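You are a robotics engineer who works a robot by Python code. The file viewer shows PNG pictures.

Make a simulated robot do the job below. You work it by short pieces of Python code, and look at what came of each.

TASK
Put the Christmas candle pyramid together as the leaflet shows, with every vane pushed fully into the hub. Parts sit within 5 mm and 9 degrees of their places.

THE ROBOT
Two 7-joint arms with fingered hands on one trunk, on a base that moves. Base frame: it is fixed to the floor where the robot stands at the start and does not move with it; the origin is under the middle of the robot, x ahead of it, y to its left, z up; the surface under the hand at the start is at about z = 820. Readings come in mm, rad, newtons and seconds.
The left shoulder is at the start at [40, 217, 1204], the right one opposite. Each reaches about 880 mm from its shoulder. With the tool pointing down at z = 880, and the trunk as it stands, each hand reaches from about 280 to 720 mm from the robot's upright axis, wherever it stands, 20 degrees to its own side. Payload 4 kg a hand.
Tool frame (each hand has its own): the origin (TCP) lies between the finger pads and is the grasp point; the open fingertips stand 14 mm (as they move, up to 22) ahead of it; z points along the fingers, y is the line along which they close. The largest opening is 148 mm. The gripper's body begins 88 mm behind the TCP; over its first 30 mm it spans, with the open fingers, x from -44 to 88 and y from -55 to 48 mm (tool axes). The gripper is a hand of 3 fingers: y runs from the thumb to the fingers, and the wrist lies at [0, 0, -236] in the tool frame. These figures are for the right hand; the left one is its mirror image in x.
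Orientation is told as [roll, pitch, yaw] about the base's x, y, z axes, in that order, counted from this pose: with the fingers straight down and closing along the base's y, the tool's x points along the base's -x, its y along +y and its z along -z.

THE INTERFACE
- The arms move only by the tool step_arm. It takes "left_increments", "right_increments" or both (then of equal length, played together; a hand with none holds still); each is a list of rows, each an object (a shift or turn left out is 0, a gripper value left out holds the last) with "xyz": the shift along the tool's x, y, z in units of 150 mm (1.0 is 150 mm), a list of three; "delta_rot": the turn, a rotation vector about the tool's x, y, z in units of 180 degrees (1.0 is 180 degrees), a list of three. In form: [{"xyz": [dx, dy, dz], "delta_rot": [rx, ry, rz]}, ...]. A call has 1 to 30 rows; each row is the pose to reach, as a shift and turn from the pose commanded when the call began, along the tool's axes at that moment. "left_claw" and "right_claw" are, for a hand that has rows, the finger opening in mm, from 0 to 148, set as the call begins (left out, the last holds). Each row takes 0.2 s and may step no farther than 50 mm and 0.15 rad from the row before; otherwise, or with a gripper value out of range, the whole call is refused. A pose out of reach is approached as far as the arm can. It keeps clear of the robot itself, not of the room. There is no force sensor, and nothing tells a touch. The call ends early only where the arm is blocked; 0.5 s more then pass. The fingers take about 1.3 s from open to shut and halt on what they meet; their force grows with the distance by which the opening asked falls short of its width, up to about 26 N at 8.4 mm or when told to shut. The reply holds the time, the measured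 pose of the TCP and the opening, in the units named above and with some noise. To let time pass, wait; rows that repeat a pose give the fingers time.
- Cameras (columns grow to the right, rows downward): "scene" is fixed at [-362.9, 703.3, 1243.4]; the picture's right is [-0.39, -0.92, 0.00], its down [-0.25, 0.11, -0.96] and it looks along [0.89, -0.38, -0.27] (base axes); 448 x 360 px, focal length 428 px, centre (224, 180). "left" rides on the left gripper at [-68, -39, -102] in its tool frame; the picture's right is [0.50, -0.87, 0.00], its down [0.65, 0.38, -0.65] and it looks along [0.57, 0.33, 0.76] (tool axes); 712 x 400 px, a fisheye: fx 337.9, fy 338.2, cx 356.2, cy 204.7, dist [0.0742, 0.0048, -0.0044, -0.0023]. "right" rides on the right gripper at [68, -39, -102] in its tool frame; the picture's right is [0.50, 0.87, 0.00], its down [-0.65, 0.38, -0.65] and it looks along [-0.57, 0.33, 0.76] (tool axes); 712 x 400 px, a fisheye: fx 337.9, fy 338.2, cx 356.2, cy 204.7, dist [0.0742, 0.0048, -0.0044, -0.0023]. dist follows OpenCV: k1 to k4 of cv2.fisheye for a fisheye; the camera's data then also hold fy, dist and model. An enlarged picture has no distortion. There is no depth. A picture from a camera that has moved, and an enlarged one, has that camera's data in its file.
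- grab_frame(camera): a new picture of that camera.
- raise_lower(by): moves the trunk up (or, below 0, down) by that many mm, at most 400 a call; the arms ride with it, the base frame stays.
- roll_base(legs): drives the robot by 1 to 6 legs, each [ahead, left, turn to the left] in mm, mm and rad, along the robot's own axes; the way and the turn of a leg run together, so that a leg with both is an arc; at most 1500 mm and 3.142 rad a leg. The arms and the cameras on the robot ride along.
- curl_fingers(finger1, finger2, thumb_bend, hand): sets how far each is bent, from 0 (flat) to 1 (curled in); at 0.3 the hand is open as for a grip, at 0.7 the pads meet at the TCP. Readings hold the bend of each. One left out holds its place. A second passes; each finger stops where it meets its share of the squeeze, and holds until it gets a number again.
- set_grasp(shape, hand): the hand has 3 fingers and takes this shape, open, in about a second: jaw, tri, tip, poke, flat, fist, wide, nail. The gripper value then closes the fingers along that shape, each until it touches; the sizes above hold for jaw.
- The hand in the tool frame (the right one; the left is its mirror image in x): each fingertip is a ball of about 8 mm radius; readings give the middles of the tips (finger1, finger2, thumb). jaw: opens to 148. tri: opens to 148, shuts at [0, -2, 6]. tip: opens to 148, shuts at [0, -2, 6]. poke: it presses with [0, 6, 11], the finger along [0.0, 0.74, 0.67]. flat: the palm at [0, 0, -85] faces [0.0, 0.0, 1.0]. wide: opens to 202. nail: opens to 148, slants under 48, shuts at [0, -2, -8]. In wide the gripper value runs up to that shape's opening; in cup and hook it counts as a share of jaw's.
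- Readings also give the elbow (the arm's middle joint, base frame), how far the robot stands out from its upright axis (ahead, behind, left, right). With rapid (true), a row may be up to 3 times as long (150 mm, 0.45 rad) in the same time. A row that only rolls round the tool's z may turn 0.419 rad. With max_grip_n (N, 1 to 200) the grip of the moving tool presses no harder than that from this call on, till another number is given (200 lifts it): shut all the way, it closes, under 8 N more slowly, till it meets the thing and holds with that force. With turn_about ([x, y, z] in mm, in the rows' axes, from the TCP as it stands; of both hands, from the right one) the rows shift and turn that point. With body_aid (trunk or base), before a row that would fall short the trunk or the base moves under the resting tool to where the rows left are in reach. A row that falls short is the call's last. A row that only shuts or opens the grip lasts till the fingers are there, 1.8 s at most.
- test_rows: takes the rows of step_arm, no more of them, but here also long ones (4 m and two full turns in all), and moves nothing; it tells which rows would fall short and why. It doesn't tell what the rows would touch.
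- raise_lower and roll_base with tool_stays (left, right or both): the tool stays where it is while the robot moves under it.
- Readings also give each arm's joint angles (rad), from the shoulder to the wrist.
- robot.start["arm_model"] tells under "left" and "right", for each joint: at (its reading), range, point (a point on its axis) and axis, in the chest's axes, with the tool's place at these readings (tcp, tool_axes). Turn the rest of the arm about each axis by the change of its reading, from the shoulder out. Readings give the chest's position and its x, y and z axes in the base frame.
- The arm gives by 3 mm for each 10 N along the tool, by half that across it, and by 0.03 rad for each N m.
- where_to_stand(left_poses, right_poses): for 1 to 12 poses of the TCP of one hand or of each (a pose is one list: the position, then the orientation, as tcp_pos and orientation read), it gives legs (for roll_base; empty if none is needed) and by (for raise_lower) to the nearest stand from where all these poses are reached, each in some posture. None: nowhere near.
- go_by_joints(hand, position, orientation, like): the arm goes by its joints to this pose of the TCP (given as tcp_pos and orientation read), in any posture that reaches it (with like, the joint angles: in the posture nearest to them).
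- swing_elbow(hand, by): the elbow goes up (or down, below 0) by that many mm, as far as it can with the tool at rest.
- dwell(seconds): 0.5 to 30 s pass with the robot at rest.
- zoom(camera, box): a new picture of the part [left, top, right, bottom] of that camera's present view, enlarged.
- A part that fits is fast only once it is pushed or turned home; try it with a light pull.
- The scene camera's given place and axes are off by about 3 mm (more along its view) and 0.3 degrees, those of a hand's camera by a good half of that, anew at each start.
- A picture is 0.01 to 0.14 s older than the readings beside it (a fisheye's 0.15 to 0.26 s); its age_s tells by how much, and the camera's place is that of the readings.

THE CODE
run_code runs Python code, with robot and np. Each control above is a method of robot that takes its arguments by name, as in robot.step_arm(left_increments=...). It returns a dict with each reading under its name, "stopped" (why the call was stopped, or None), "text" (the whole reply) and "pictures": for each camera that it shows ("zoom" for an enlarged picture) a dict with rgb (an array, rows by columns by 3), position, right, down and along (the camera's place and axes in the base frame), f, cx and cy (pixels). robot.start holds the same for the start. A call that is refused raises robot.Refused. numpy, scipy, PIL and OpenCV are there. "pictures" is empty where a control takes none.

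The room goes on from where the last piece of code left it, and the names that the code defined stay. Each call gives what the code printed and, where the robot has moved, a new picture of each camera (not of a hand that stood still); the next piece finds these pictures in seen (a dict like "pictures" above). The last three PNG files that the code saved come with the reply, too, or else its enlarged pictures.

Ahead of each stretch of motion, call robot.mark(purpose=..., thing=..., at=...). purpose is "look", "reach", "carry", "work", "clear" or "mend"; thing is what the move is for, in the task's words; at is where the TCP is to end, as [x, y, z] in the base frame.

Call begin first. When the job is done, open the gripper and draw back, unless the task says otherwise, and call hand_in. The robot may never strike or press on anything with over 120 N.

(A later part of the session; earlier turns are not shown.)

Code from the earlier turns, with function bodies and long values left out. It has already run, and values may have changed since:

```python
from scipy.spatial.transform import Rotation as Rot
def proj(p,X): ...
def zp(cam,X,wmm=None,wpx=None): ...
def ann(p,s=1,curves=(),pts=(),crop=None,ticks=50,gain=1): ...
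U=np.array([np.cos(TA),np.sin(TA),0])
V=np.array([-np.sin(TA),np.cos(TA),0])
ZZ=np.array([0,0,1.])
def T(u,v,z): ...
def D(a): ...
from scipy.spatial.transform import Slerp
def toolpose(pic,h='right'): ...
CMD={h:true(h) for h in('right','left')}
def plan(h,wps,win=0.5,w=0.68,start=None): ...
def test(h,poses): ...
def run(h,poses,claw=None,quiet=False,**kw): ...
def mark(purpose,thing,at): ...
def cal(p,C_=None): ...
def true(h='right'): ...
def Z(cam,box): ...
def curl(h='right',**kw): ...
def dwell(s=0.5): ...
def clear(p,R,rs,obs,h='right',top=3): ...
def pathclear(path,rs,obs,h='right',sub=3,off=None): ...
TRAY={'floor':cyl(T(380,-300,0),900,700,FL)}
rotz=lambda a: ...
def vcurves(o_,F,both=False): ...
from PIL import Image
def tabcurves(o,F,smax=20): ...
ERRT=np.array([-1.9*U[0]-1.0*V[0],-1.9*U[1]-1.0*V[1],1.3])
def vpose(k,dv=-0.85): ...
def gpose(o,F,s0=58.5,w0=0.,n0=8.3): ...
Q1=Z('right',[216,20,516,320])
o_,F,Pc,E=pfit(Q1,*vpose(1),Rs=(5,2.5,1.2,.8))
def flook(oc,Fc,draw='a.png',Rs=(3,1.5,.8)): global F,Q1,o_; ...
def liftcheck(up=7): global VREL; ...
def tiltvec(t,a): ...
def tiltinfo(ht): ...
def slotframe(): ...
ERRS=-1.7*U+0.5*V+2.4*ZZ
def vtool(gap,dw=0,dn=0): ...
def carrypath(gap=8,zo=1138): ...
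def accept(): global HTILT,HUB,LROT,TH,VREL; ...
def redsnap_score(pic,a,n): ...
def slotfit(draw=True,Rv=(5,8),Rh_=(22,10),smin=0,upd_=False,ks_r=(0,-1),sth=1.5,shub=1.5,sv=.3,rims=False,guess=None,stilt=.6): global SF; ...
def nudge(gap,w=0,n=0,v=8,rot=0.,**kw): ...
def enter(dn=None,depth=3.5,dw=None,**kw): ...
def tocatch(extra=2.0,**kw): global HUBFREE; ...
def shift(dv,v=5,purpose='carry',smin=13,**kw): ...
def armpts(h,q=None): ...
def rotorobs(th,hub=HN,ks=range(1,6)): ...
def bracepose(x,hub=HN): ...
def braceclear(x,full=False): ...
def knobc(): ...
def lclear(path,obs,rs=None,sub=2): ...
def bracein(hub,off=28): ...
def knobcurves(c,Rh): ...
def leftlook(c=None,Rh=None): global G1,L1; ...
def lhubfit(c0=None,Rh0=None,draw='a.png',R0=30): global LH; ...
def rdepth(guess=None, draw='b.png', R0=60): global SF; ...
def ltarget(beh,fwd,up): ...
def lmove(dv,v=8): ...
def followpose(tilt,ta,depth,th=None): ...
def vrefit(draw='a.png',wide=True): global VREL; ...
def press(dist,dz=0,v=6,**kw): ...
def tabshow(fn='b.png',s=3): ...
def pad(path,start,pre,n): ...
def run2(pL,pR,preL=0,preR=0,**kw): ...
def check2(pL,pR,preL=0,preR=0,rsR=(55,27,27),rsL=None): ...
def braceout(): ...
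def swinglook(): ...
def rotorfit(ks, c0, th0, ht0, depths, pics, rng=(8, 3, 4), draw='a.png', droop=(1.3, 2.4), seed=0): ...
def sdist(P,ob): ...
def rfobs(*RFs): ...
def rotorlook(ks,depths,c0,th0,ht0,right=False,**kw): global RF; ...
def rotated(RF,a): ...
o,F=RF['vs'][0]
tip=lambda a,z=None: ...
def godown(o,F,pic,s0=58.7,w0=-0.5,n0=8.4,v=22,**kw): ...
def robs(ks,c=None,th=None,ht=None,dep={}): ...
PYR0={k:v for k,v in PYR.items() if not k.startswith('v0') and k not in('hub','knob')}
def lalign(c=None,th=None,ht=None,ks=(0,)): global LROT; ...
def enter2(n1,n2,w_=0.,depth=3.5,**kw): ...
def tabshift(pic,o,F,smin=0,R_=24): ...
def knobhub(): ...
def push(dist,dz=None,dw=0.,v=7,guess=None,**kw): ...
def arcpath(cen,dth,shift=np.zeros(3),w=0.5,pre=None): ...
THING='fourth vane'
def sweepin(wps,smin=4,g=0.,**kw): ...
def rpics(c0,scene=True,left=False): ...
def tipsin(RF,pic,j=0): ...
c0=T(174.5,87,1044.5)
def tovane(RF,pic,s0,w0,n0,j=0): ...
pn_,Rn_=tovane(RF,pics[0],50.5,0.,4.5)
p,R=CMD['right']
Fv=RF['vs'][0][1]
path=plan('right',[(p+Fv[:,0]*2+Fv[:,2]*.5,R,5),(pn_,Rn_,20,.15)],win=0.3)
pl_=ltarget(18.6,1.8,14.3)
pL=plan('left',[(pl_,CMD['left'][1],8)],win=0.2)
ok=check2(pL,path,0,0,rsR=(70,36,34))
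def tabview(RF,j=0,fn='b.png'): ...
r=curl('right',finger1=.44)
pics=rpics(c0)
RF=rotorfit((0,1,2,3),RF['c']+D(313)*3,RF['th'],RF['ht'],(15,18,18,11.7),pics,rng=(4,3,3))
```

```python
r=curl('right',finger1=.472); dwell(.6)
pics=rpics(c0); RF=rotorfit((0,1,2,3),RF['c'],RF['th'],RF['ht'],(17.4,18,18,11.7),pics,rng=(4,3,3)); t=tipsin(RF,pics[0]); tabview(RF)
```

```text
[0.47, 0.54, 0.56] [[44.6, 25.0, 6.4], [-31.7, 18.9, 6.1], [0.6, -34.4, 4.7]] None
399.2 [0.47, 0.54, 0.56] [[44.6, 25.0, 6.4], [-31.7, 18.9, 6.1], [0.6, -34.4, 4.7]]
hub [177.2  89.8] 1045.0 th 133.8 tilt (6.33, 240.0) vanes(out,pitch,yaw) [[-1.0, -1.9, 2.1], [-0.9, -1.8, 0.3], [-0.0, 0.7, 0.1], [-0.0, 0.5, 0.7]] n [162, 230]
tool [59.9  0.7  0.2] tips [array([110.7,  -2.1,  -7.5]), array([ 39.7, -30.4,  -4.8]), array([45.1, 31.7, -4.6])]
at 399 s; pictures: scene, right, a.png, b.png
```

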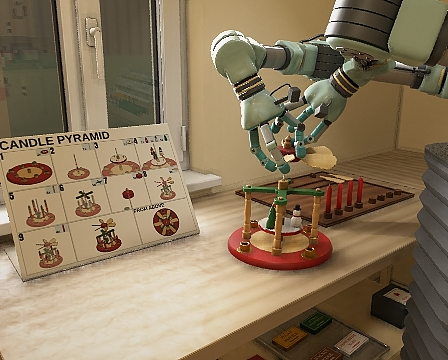

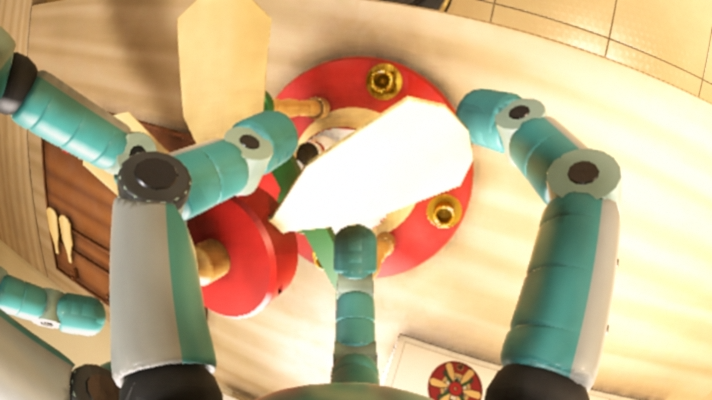

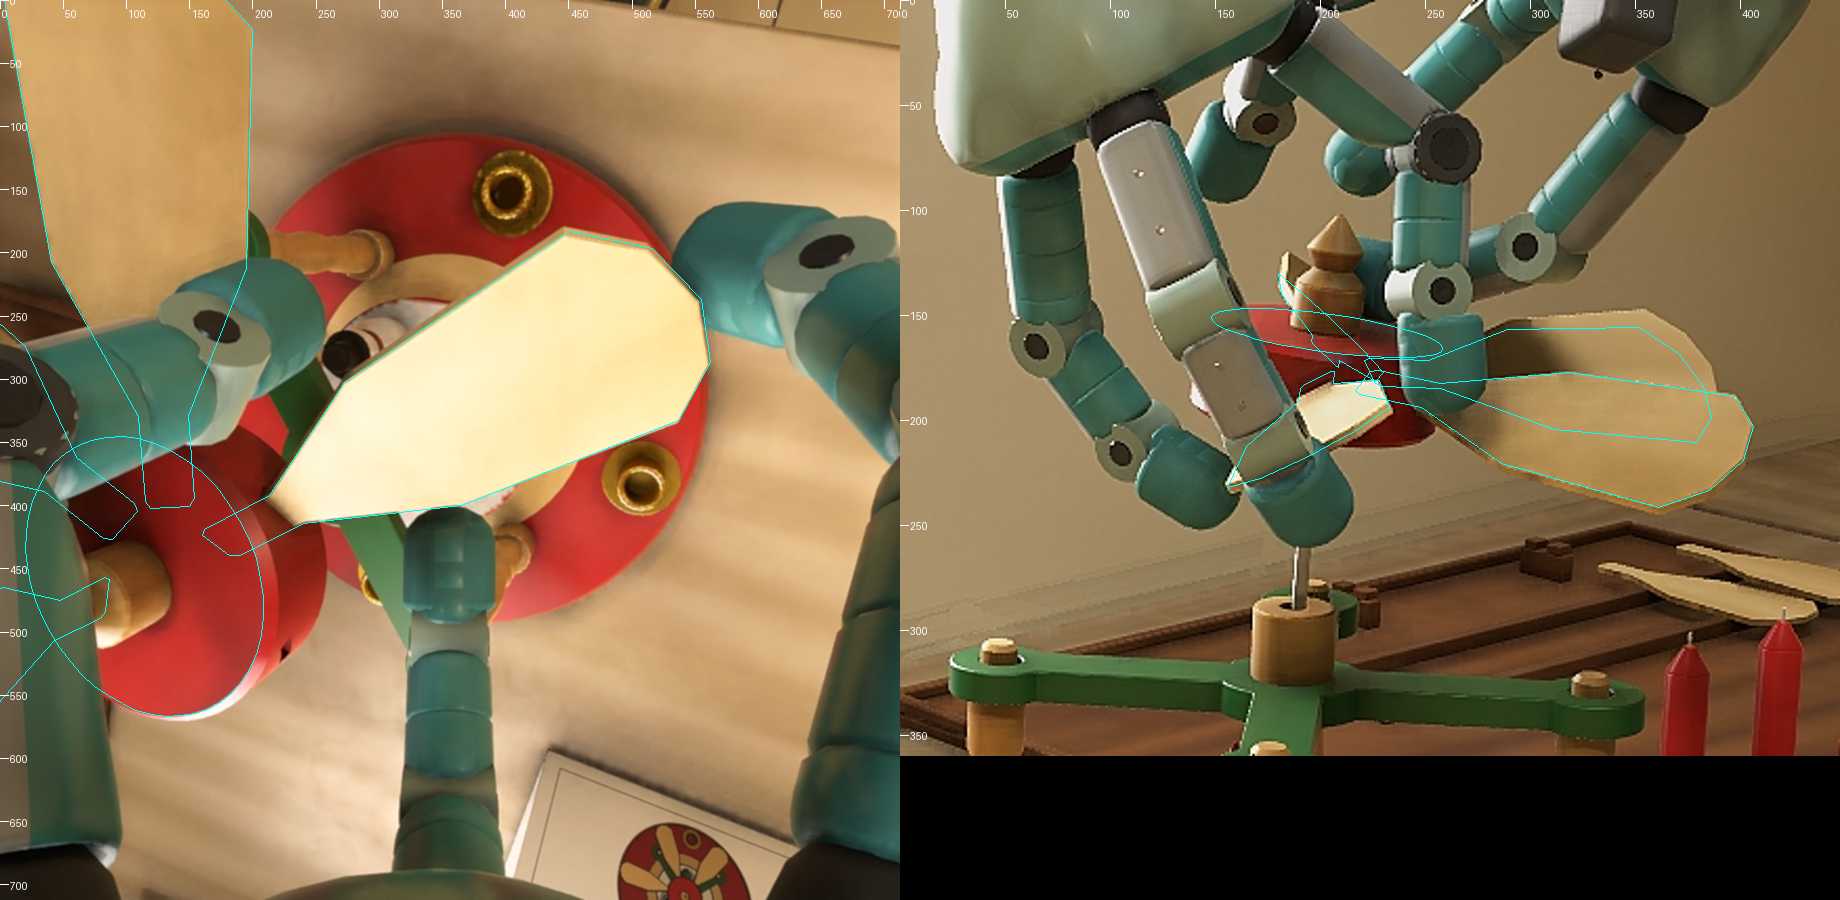

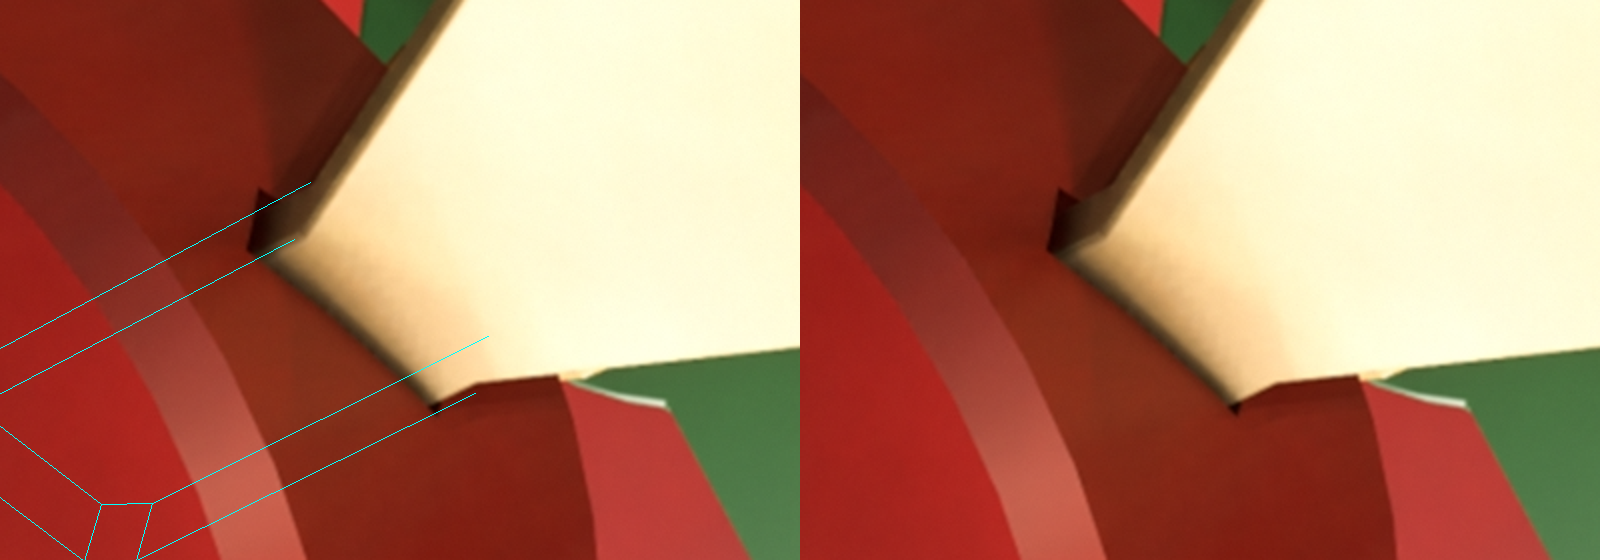

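```python
def easeoff(RF,ds=10,dn=8.5):
    p,R=CMD['right']; Fv=RF['vs'][0][1]
    return plan('right',[(p+Fv[:,0]*ds*.8+Fv[:,2]*1.,R,16),(p+Fv[:,0]*ds+Fv[:,2]*dn,R,20)],win=0.3)
pR=easeoff(RF); pL=braceout(); ok=check2(pL,pR,1,0,rsR=(51,37,34)); print(lclear(pL,{**PYR0,**rfobs(RF)}))
if ok:
    mark('clear',THING,pR[-1][0]); run2(pL,pR,1,0)
    pics=rpics(c0); RF=rotorfit((0,1,2,3),T(174,89,1045),133.5,tiltvec(7,226),(18,18,18,11.7),pics,rng=(5,3,3)); t=tipsin(RF,pics[0]); tabview(RF)
```

```text
hands (15.1, 0, 'thm', 'body') arm (20.5, 2) 15 rows every row is in reach
left fingertips at the last pose, as now bent (base frame): [[148.0, 179.0, 1094.0], [198.0, 209.0, 1103.0], [126.0, 215.0, 1091.0]]
right fingertips at the last pose, as now ben
[(-2.2, 'knob', 'f1t', 0), (4.1, 'hub', 'f1t', 0), (15.7, 'Rbody', 'thm', 0), (16.5, 'V02', 'f1t', 0), (17.3, 'V03', 'f1t', 0), (19.3, 'shaft', 'f1t', 0), (20.6, 'V01', 'f1d', 0)]
t=403.5 left uv=[-111.6   148.06] z=1101.3 err=[-1.07 -2.28  1.31] rot=[-0.04  0.05 -0.3 ] w=27.7 bend=[0.67, 0.47, 0.56] q=[1.703, 0.648, -1.131, 2.398, -1.974, 2.128, 2.442] elbow=[-315.  364.],1249.4 chest=1197.2 stopped=None
t=403.5 right uv=[123.31 153.05] z=1055.5 err=[-2.37 -1.49  2.96] rot=[0.06 0.23 0.16] w=58.3 bend=[0.47, 0.54, 0.56] q=[1.731, 0.161, -1.655, 1.042, -1.92, 2.41, 2.735] elbow=[200. -56.],1254.9 chest=1197.2 stopped=None
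hub [173.3  88. ] 1044.3 th 132.5 tilt (6.15, 232.0) vanes(out,pitch,yaw) [[-0.5, -1.1, 1.3], [-0.3, -0.9, 0.6], [-1.3, -1.2, 1.2], [0.3, -0.7, 1.9]] n [165, 223]
tool [70.  -1.7 10.4] tips [array([120.5,  -4.6,   2.2]), array([ 49.6, -32.7,   5.5]), array([55.2, 29.4,  5.7])]
at 404 s; pictures: scene, right, left, a.png, b.png
```

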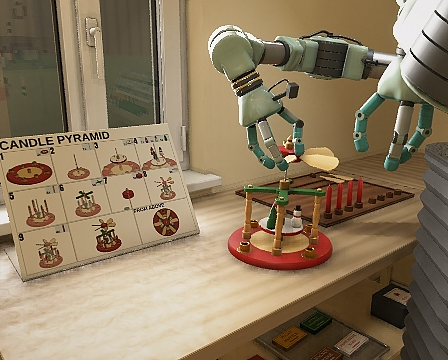

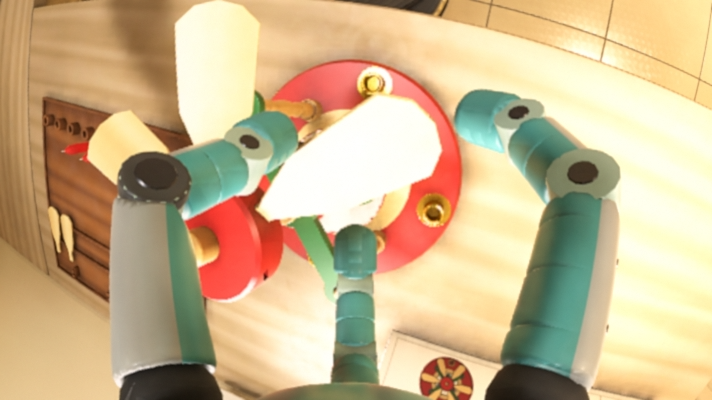

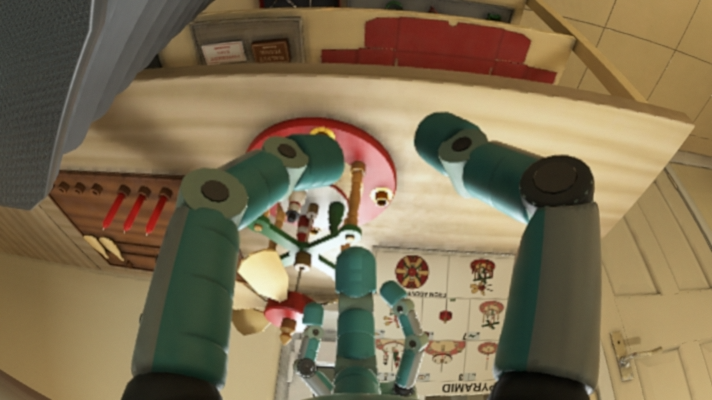

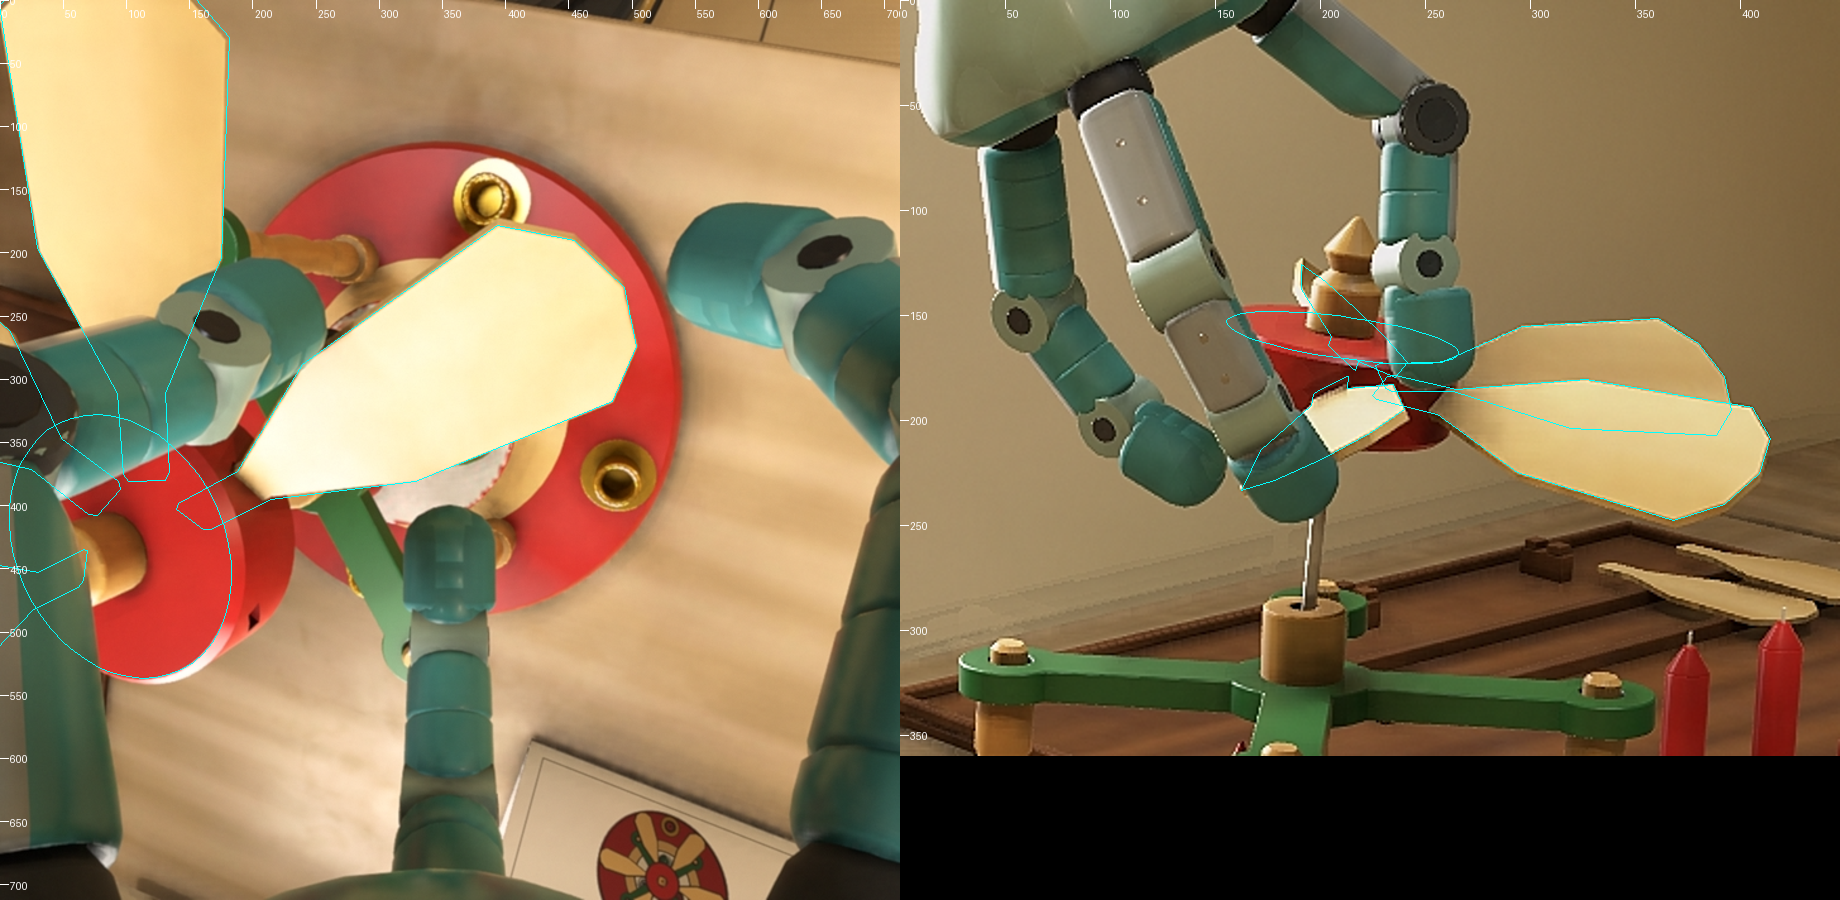

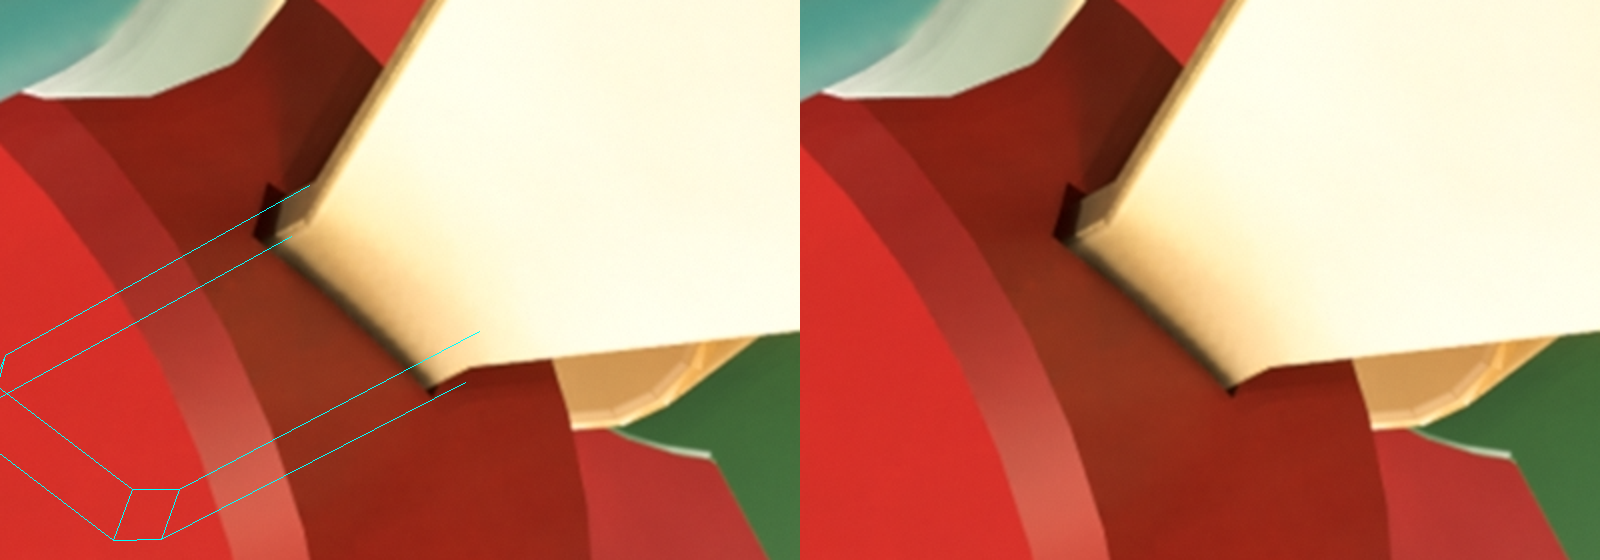

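```python
true('right'); pR=arcpath(T(175.5,88.5,1045),60); test('right',pR); print(pathclear(pR,[51,37,34],PYR0)[:2])
mark('work','turn the hub to the next slot',pR[-1][0]); run('right',pR)
c0=T(176,87,1045); pics=rpics(c0); RF=rotorfit((0,1,2,3),c0,187.5,tiltvec(6,260),(18,18,18,11.7),pics,rng=(10,4,7)); t=tipsin(RF,pics[0])
```

```text
13 rows: every row is in reach
right fingertips at the last pose, as now bent (base frame): [[323.0, 147.0, 1048.0], [374.0, 202.0, 1034.0], [395.0, 152.0, 1063.0]]
[(51.0, 'shaft', 'f2d', 0), (57.8, 'ten2', 'f2t', 3)]
t=406.6 right uv=[94.44 74.64] z=1053.9 err=[-1.72 -1.6   1.36] rot=[-0.09 -0.11 -0.16] w=58.3 bend=[0.47, 0.54, 0.56] q=[1.892, 0.169, -1.813, 1.593, -1.953, 2.34, 2.159] elbow=[192. -69.],1307.9 chest=1197.2 stopped=None
hub [175.2  87.4] 1045.7 th 183.4 tilt (6.32, 263.0) vanes(out,pitch,yaw) [[-0.1, -1.6, 4.7], [-0.0, -1.5, -0.1], [-1.3, -0.3, 0.0], [-1.2, -0.5, 0.2]] n [149, 274]
tool [68.7  7.1  2.9] tips [array([118.7,   9. ,  -8. ]), array([ 51. , -25.7,  -1.1]), array([50.8, 36.7, -0.6])]
at 407 s; pictures: scene, right, a.png
```

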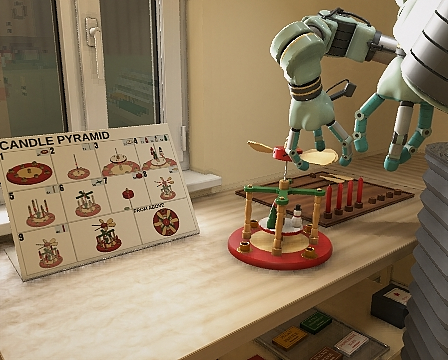

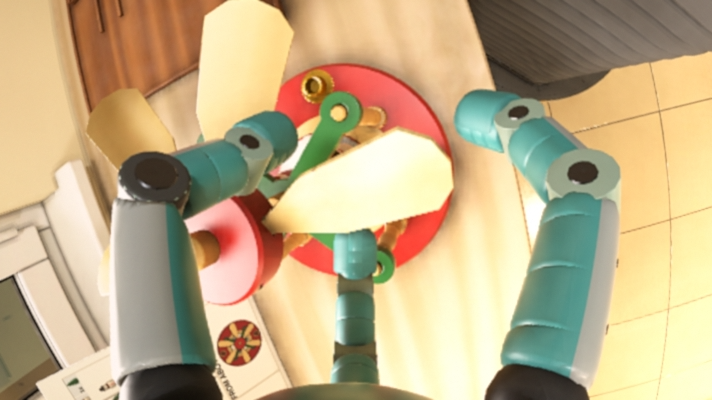

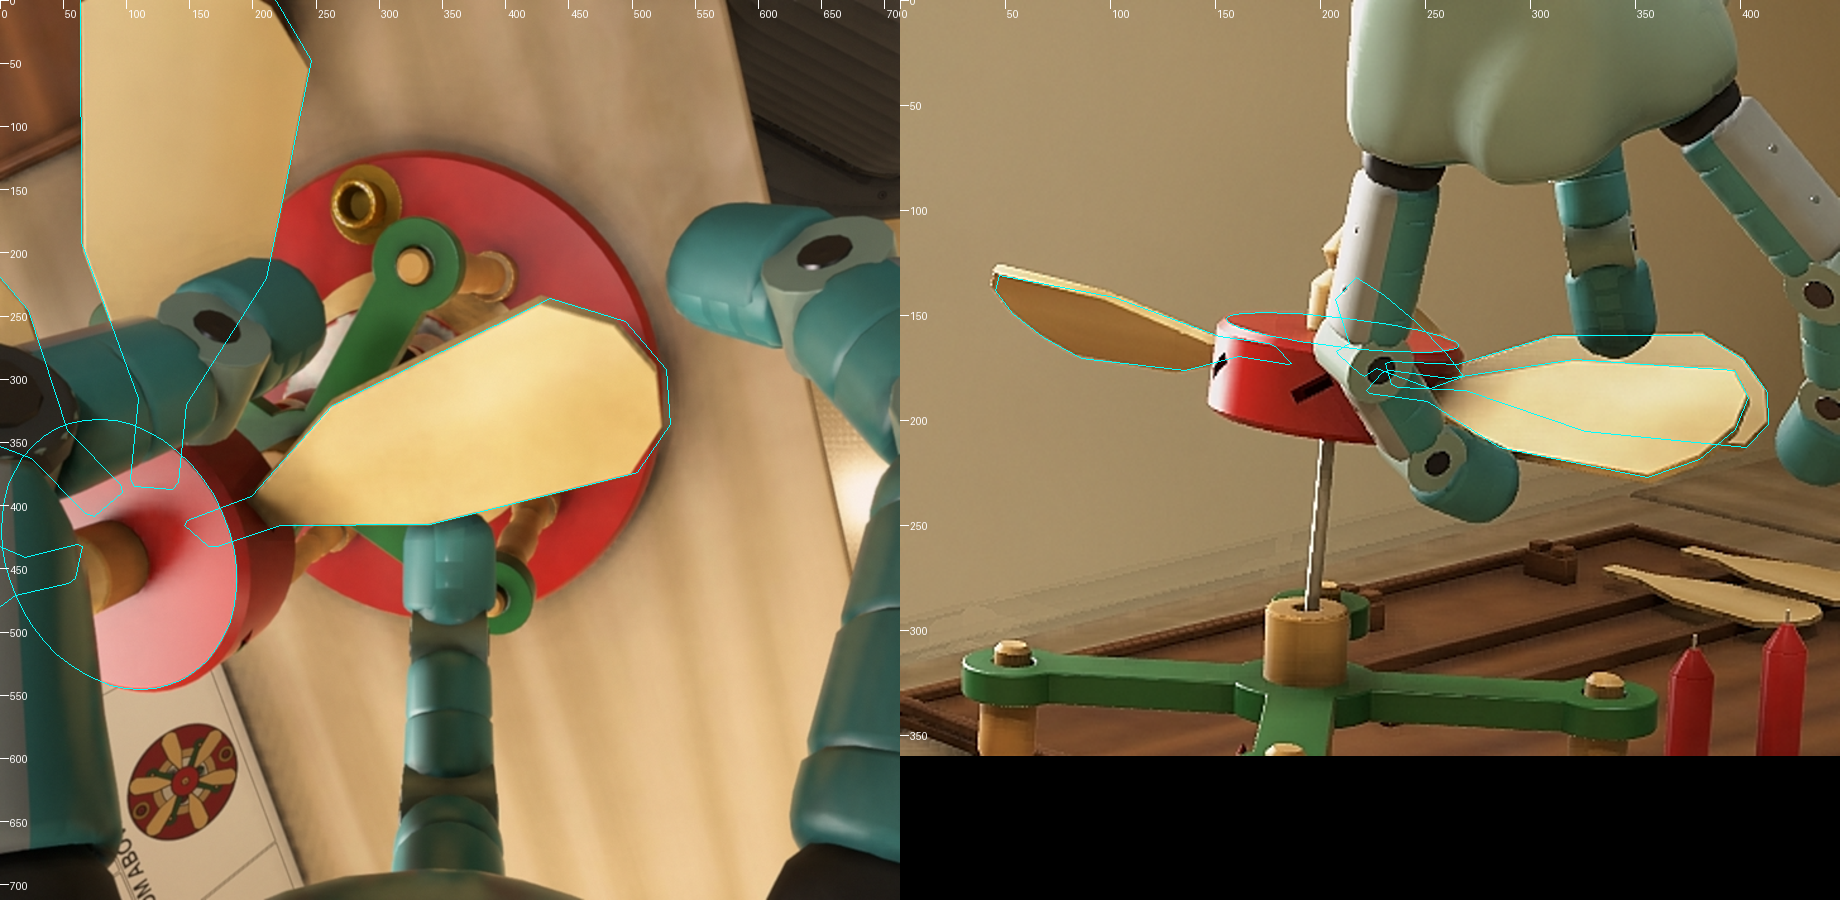

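```python
def backpath(k,hov=18,pre=None,gp=None):
    p,R=CMD['right']; pg,Rg=gpose(*vpose(k)) if gp is None else gp; pg=pg-ERRT
    s1=Slerp([0,1],Rot.from_matrix([R,Rg])); Ri=lambda t:s1(t).as_matrix(); w0=[]
    if pre is not None: p=p+pre; w0=[(p,R,25)]
    return plan('right',w0+[(p-R[:,2]*24,R,70),(p-R[:,2]*42+ZZ*45,Ri(.15),170),(T(205,40,1140),Ri(.5),220),(T(330,-120,1085),Ri(.85),230),(pg+ZZ*75-U*8+V*10,Rg,230),(pg+ZZ*hov,Rg,120)],win=0.5)
Fv=RF['vs'][0][1]; path=backpath(4,pre=-Fv[:,1]*4.5+Fv[:,2]*2); OBr={**PYR0,**rfobs(RF),**{k:v for k,v in TRAY.items() if k!='floor'}}
test('right',path); print(pathclear(path,[51,37,34],OBr))
for i in range(0,14): print(i,clear(path[i][0]+ERRS,path[i][1],[51,37,34],OBr,'right',top=3))
```

```text
26 rows: every row is in reach
right fingertips at the last pose, as now bent (base frame): [[799.0, -252.0, 853.0], [858.0, -203.0, 853.0], [872.0, -264.0, 853.0]]
[(-1.1, 'V00', 'f2t', 0), (27.2, 'hub', 'f2t', 0), (27.8, 'knob', 'f2t', 7), (28.6, 'V01', 'tht', 0), (53.2, 'V02', 'f2t', 10)]
0 [(0.8, 'V00', 'f2t'), (26.5, 'hub', 'thd'), (29.1, 'V01', 'tht')]
1 [(2.9, 'V00', 'f2t'), (26.3, 'hub', 'tht'), (31.9, 'V01', 'tht')]
2 [(5.7, 'V00', 'f1t'), (26.9, 'hub', 'tht'), (39.4, 'V01', 'tht')]
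3 [(18.9, 'V00', 'f1t'), (34.8, 'hub', 'f2t'), (43.4, 'knob', 'thd')]
4 [(41.5, 'V00', 'f1t'), (44.3, 'hub', 'f2t'), (50.5, 'knob', 'tht')]
5 [(51.6, 'hub', 'f2t'), (53.3, 'knob', 'f2t'), (57.7, 'V00', 'f1t')]
6 [(36.2, 'knob', 'f2t'), (53.6, 'hub', 'f2t'), (63.5, 'V00', 'f1t')]
7 [(29.0, 'knob', 'f2t'), (57.0, 'hub', 'f2t'), (60.2, 'shaft', 'f2t')]
8 [(42.2, 'knob', 'f2t'), (57.4, 'hub', 'f2t'), (66.8, 'V02', 'f2t')]
9 [(59.4, 'V02', 'f2t'), (69.7, 'V01', 'f1t'), (70.9, 'hub', 'f2t')]
10 [(53.4, 'V02', 'f2t'), (82.2, 'V01', 'f1t'), (95.4, 'hub', 'f1t')]
11 [(69.5, 'V02', 'f2t'), (106.6, 'V01', 'f1t'), (116.0, 'V03', 'f2t')]
12 [(92.6, 'V02', 'f1t'), (138.0, 'V01', 'f1d'), (143.9, 'V03', 'f2d')]
13 [(122.4, 'V02', 'f1t'), (149.2, 'wick0', 'f1t'), (152.4, 'cand0', 'f1t')]
at 407 s; pictures: scene
```

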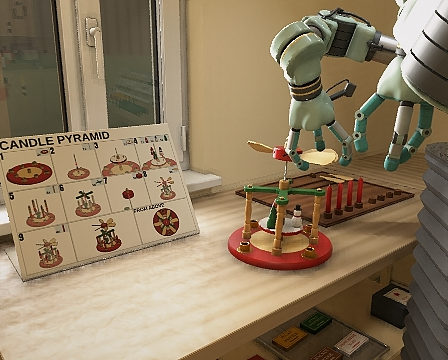

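```python
THING='fifth vane'; mark('reach',THING,path[-1][0]); run('right',path,max_grip_n=8)
curl('right',finger1=.422,finger2=.578,thumb_bend=.578)
flook(*vpose(4),Rs=(6,3,1.5,.8))
```

```text
t=413.1 right uv=[ 459.22 -441.51] z=859.7 err=[-1.39 -1.34  1.29] rot=[0.2  0.04 0.13] w=58.3 bend=[0.47, 0.54, 0.56] q=[1.731, 1.571, -2.091, 1.243, -1.864, 1.454, 1.07] elbow=[ 207. -528.],1188.1 chest=1197.3 stopped=None
[0.42, 0.57, 0.57] [[50.7, 30.7, 6.9], [-28.1, 16.1, 6.0], [-0.3, -31.5, 5.8]] None
planar n 149 med 0.025 x [ 1.51 -0.35 -0.3   0.27]
tool in vane [59.33 -0.27 25.87] tips [array([118.6,  -1.7,  19. ]), array([ 43. , -28.2,  20. ]), array([43.4, 26.9, 20. ])] gaps [4.7, 4.3, 2.8] r [59.3 32.4 31.5]
at 414 s; pictures: scene, right, a.png
```

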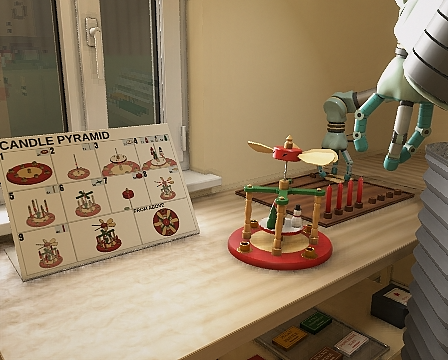

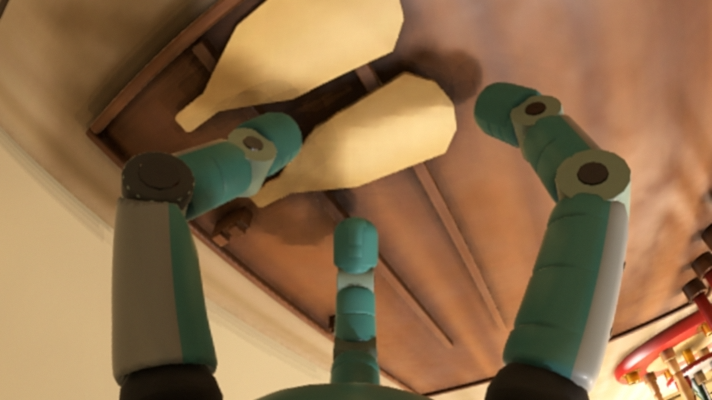

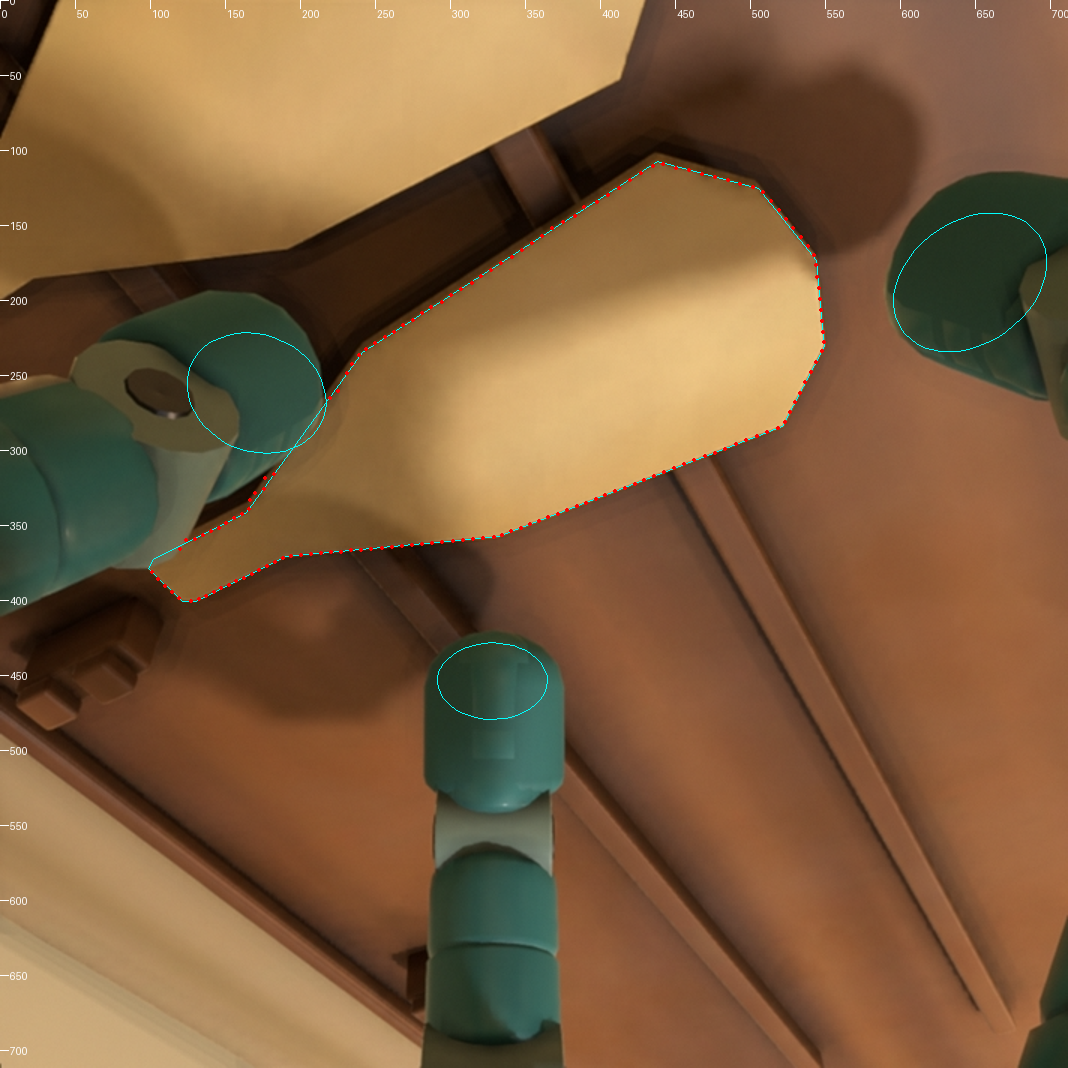

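```python
Q5=cal(Z('right',[70,0,430,200])); o6,F6=vpose(5)
cv=vcurves(o6,F6)
for v_,z_ in ((-517,826),(-517,832),(-522,832)): cv.append(np.array([T(u,v_,z_) for u in np.linspace(400,560,30)]))
ann(Q5,2.2,cv).save('a.png'); ann(Q5,2.2).save('b.png')
```

```text
at 414 s; pictures: a.png, b.png
```

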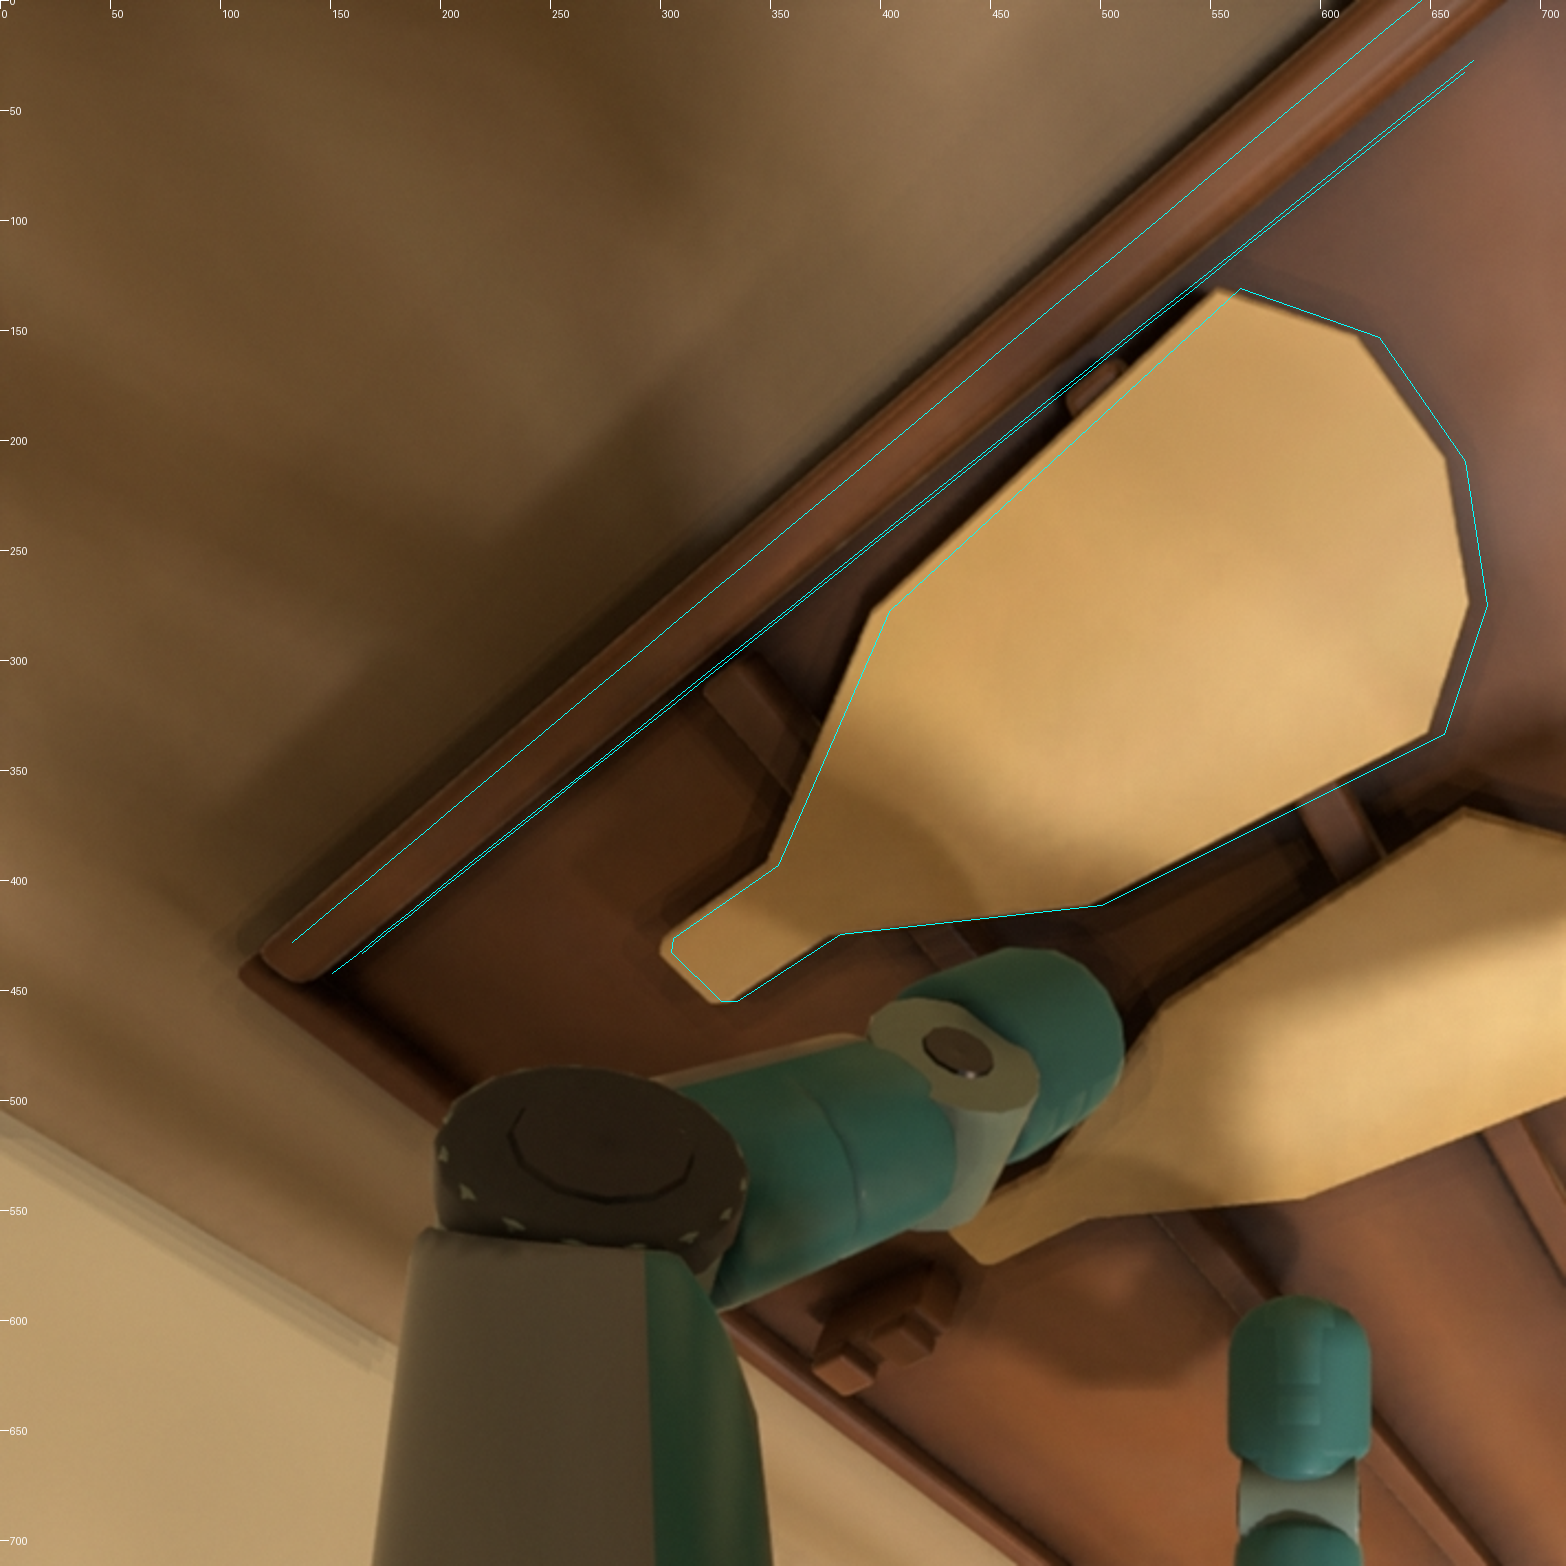

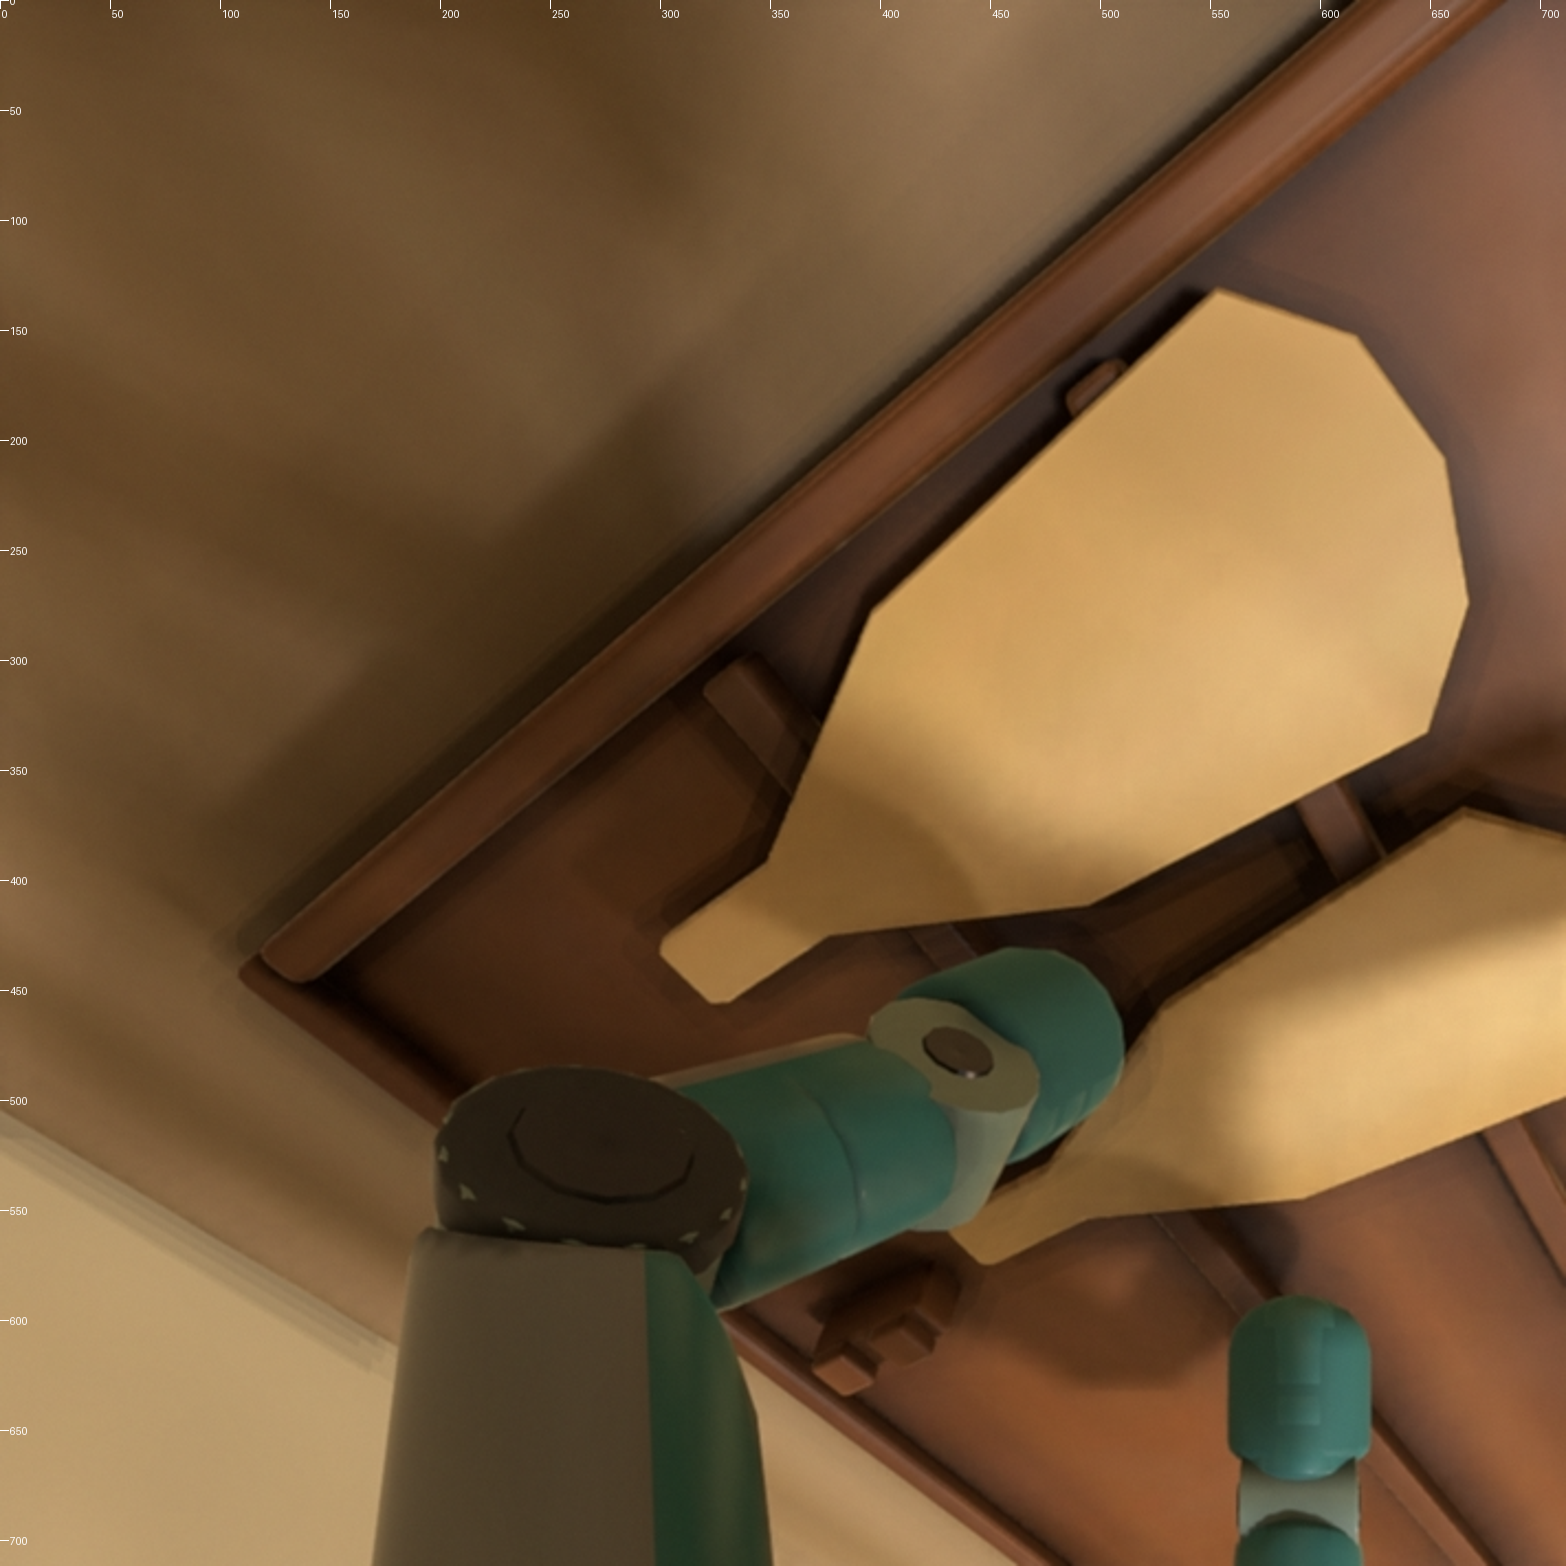

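```python
godown(o_,F,Q1,w0=-0.2,n0=7.9,max_grip_n=5)
flook(o_,F)
```

```text
t=415.6 right uv=[ 459.81 -441.15] z=841.6 err=[-1.53 -0.94  1.17] rot=[0.36 0.11 0.03] w=65.5 bend=[0.42, 0.57, 0.57] q=[1.679, 1.545, -2.119, 1.215, -1.789, 1.367, 1.084] elbow=[ 210. -525.],1187.3 chest=1197.3 stopped=None
planar n 163 med 0.03 x [-0.51  1.46 -0.18  0.27]
tool in vane [58.84 -0.28  8.67] tips [array([118.1,  -1.6,   1.8]), array([ 42.5, -28.3,   2.7]), array([42.9, 26.9,  2.8])] gaps [4.2, 4.5, 3.0] r [59.3 32.4 31.5]
at 416 s; pictures: scene, right, a.png
```

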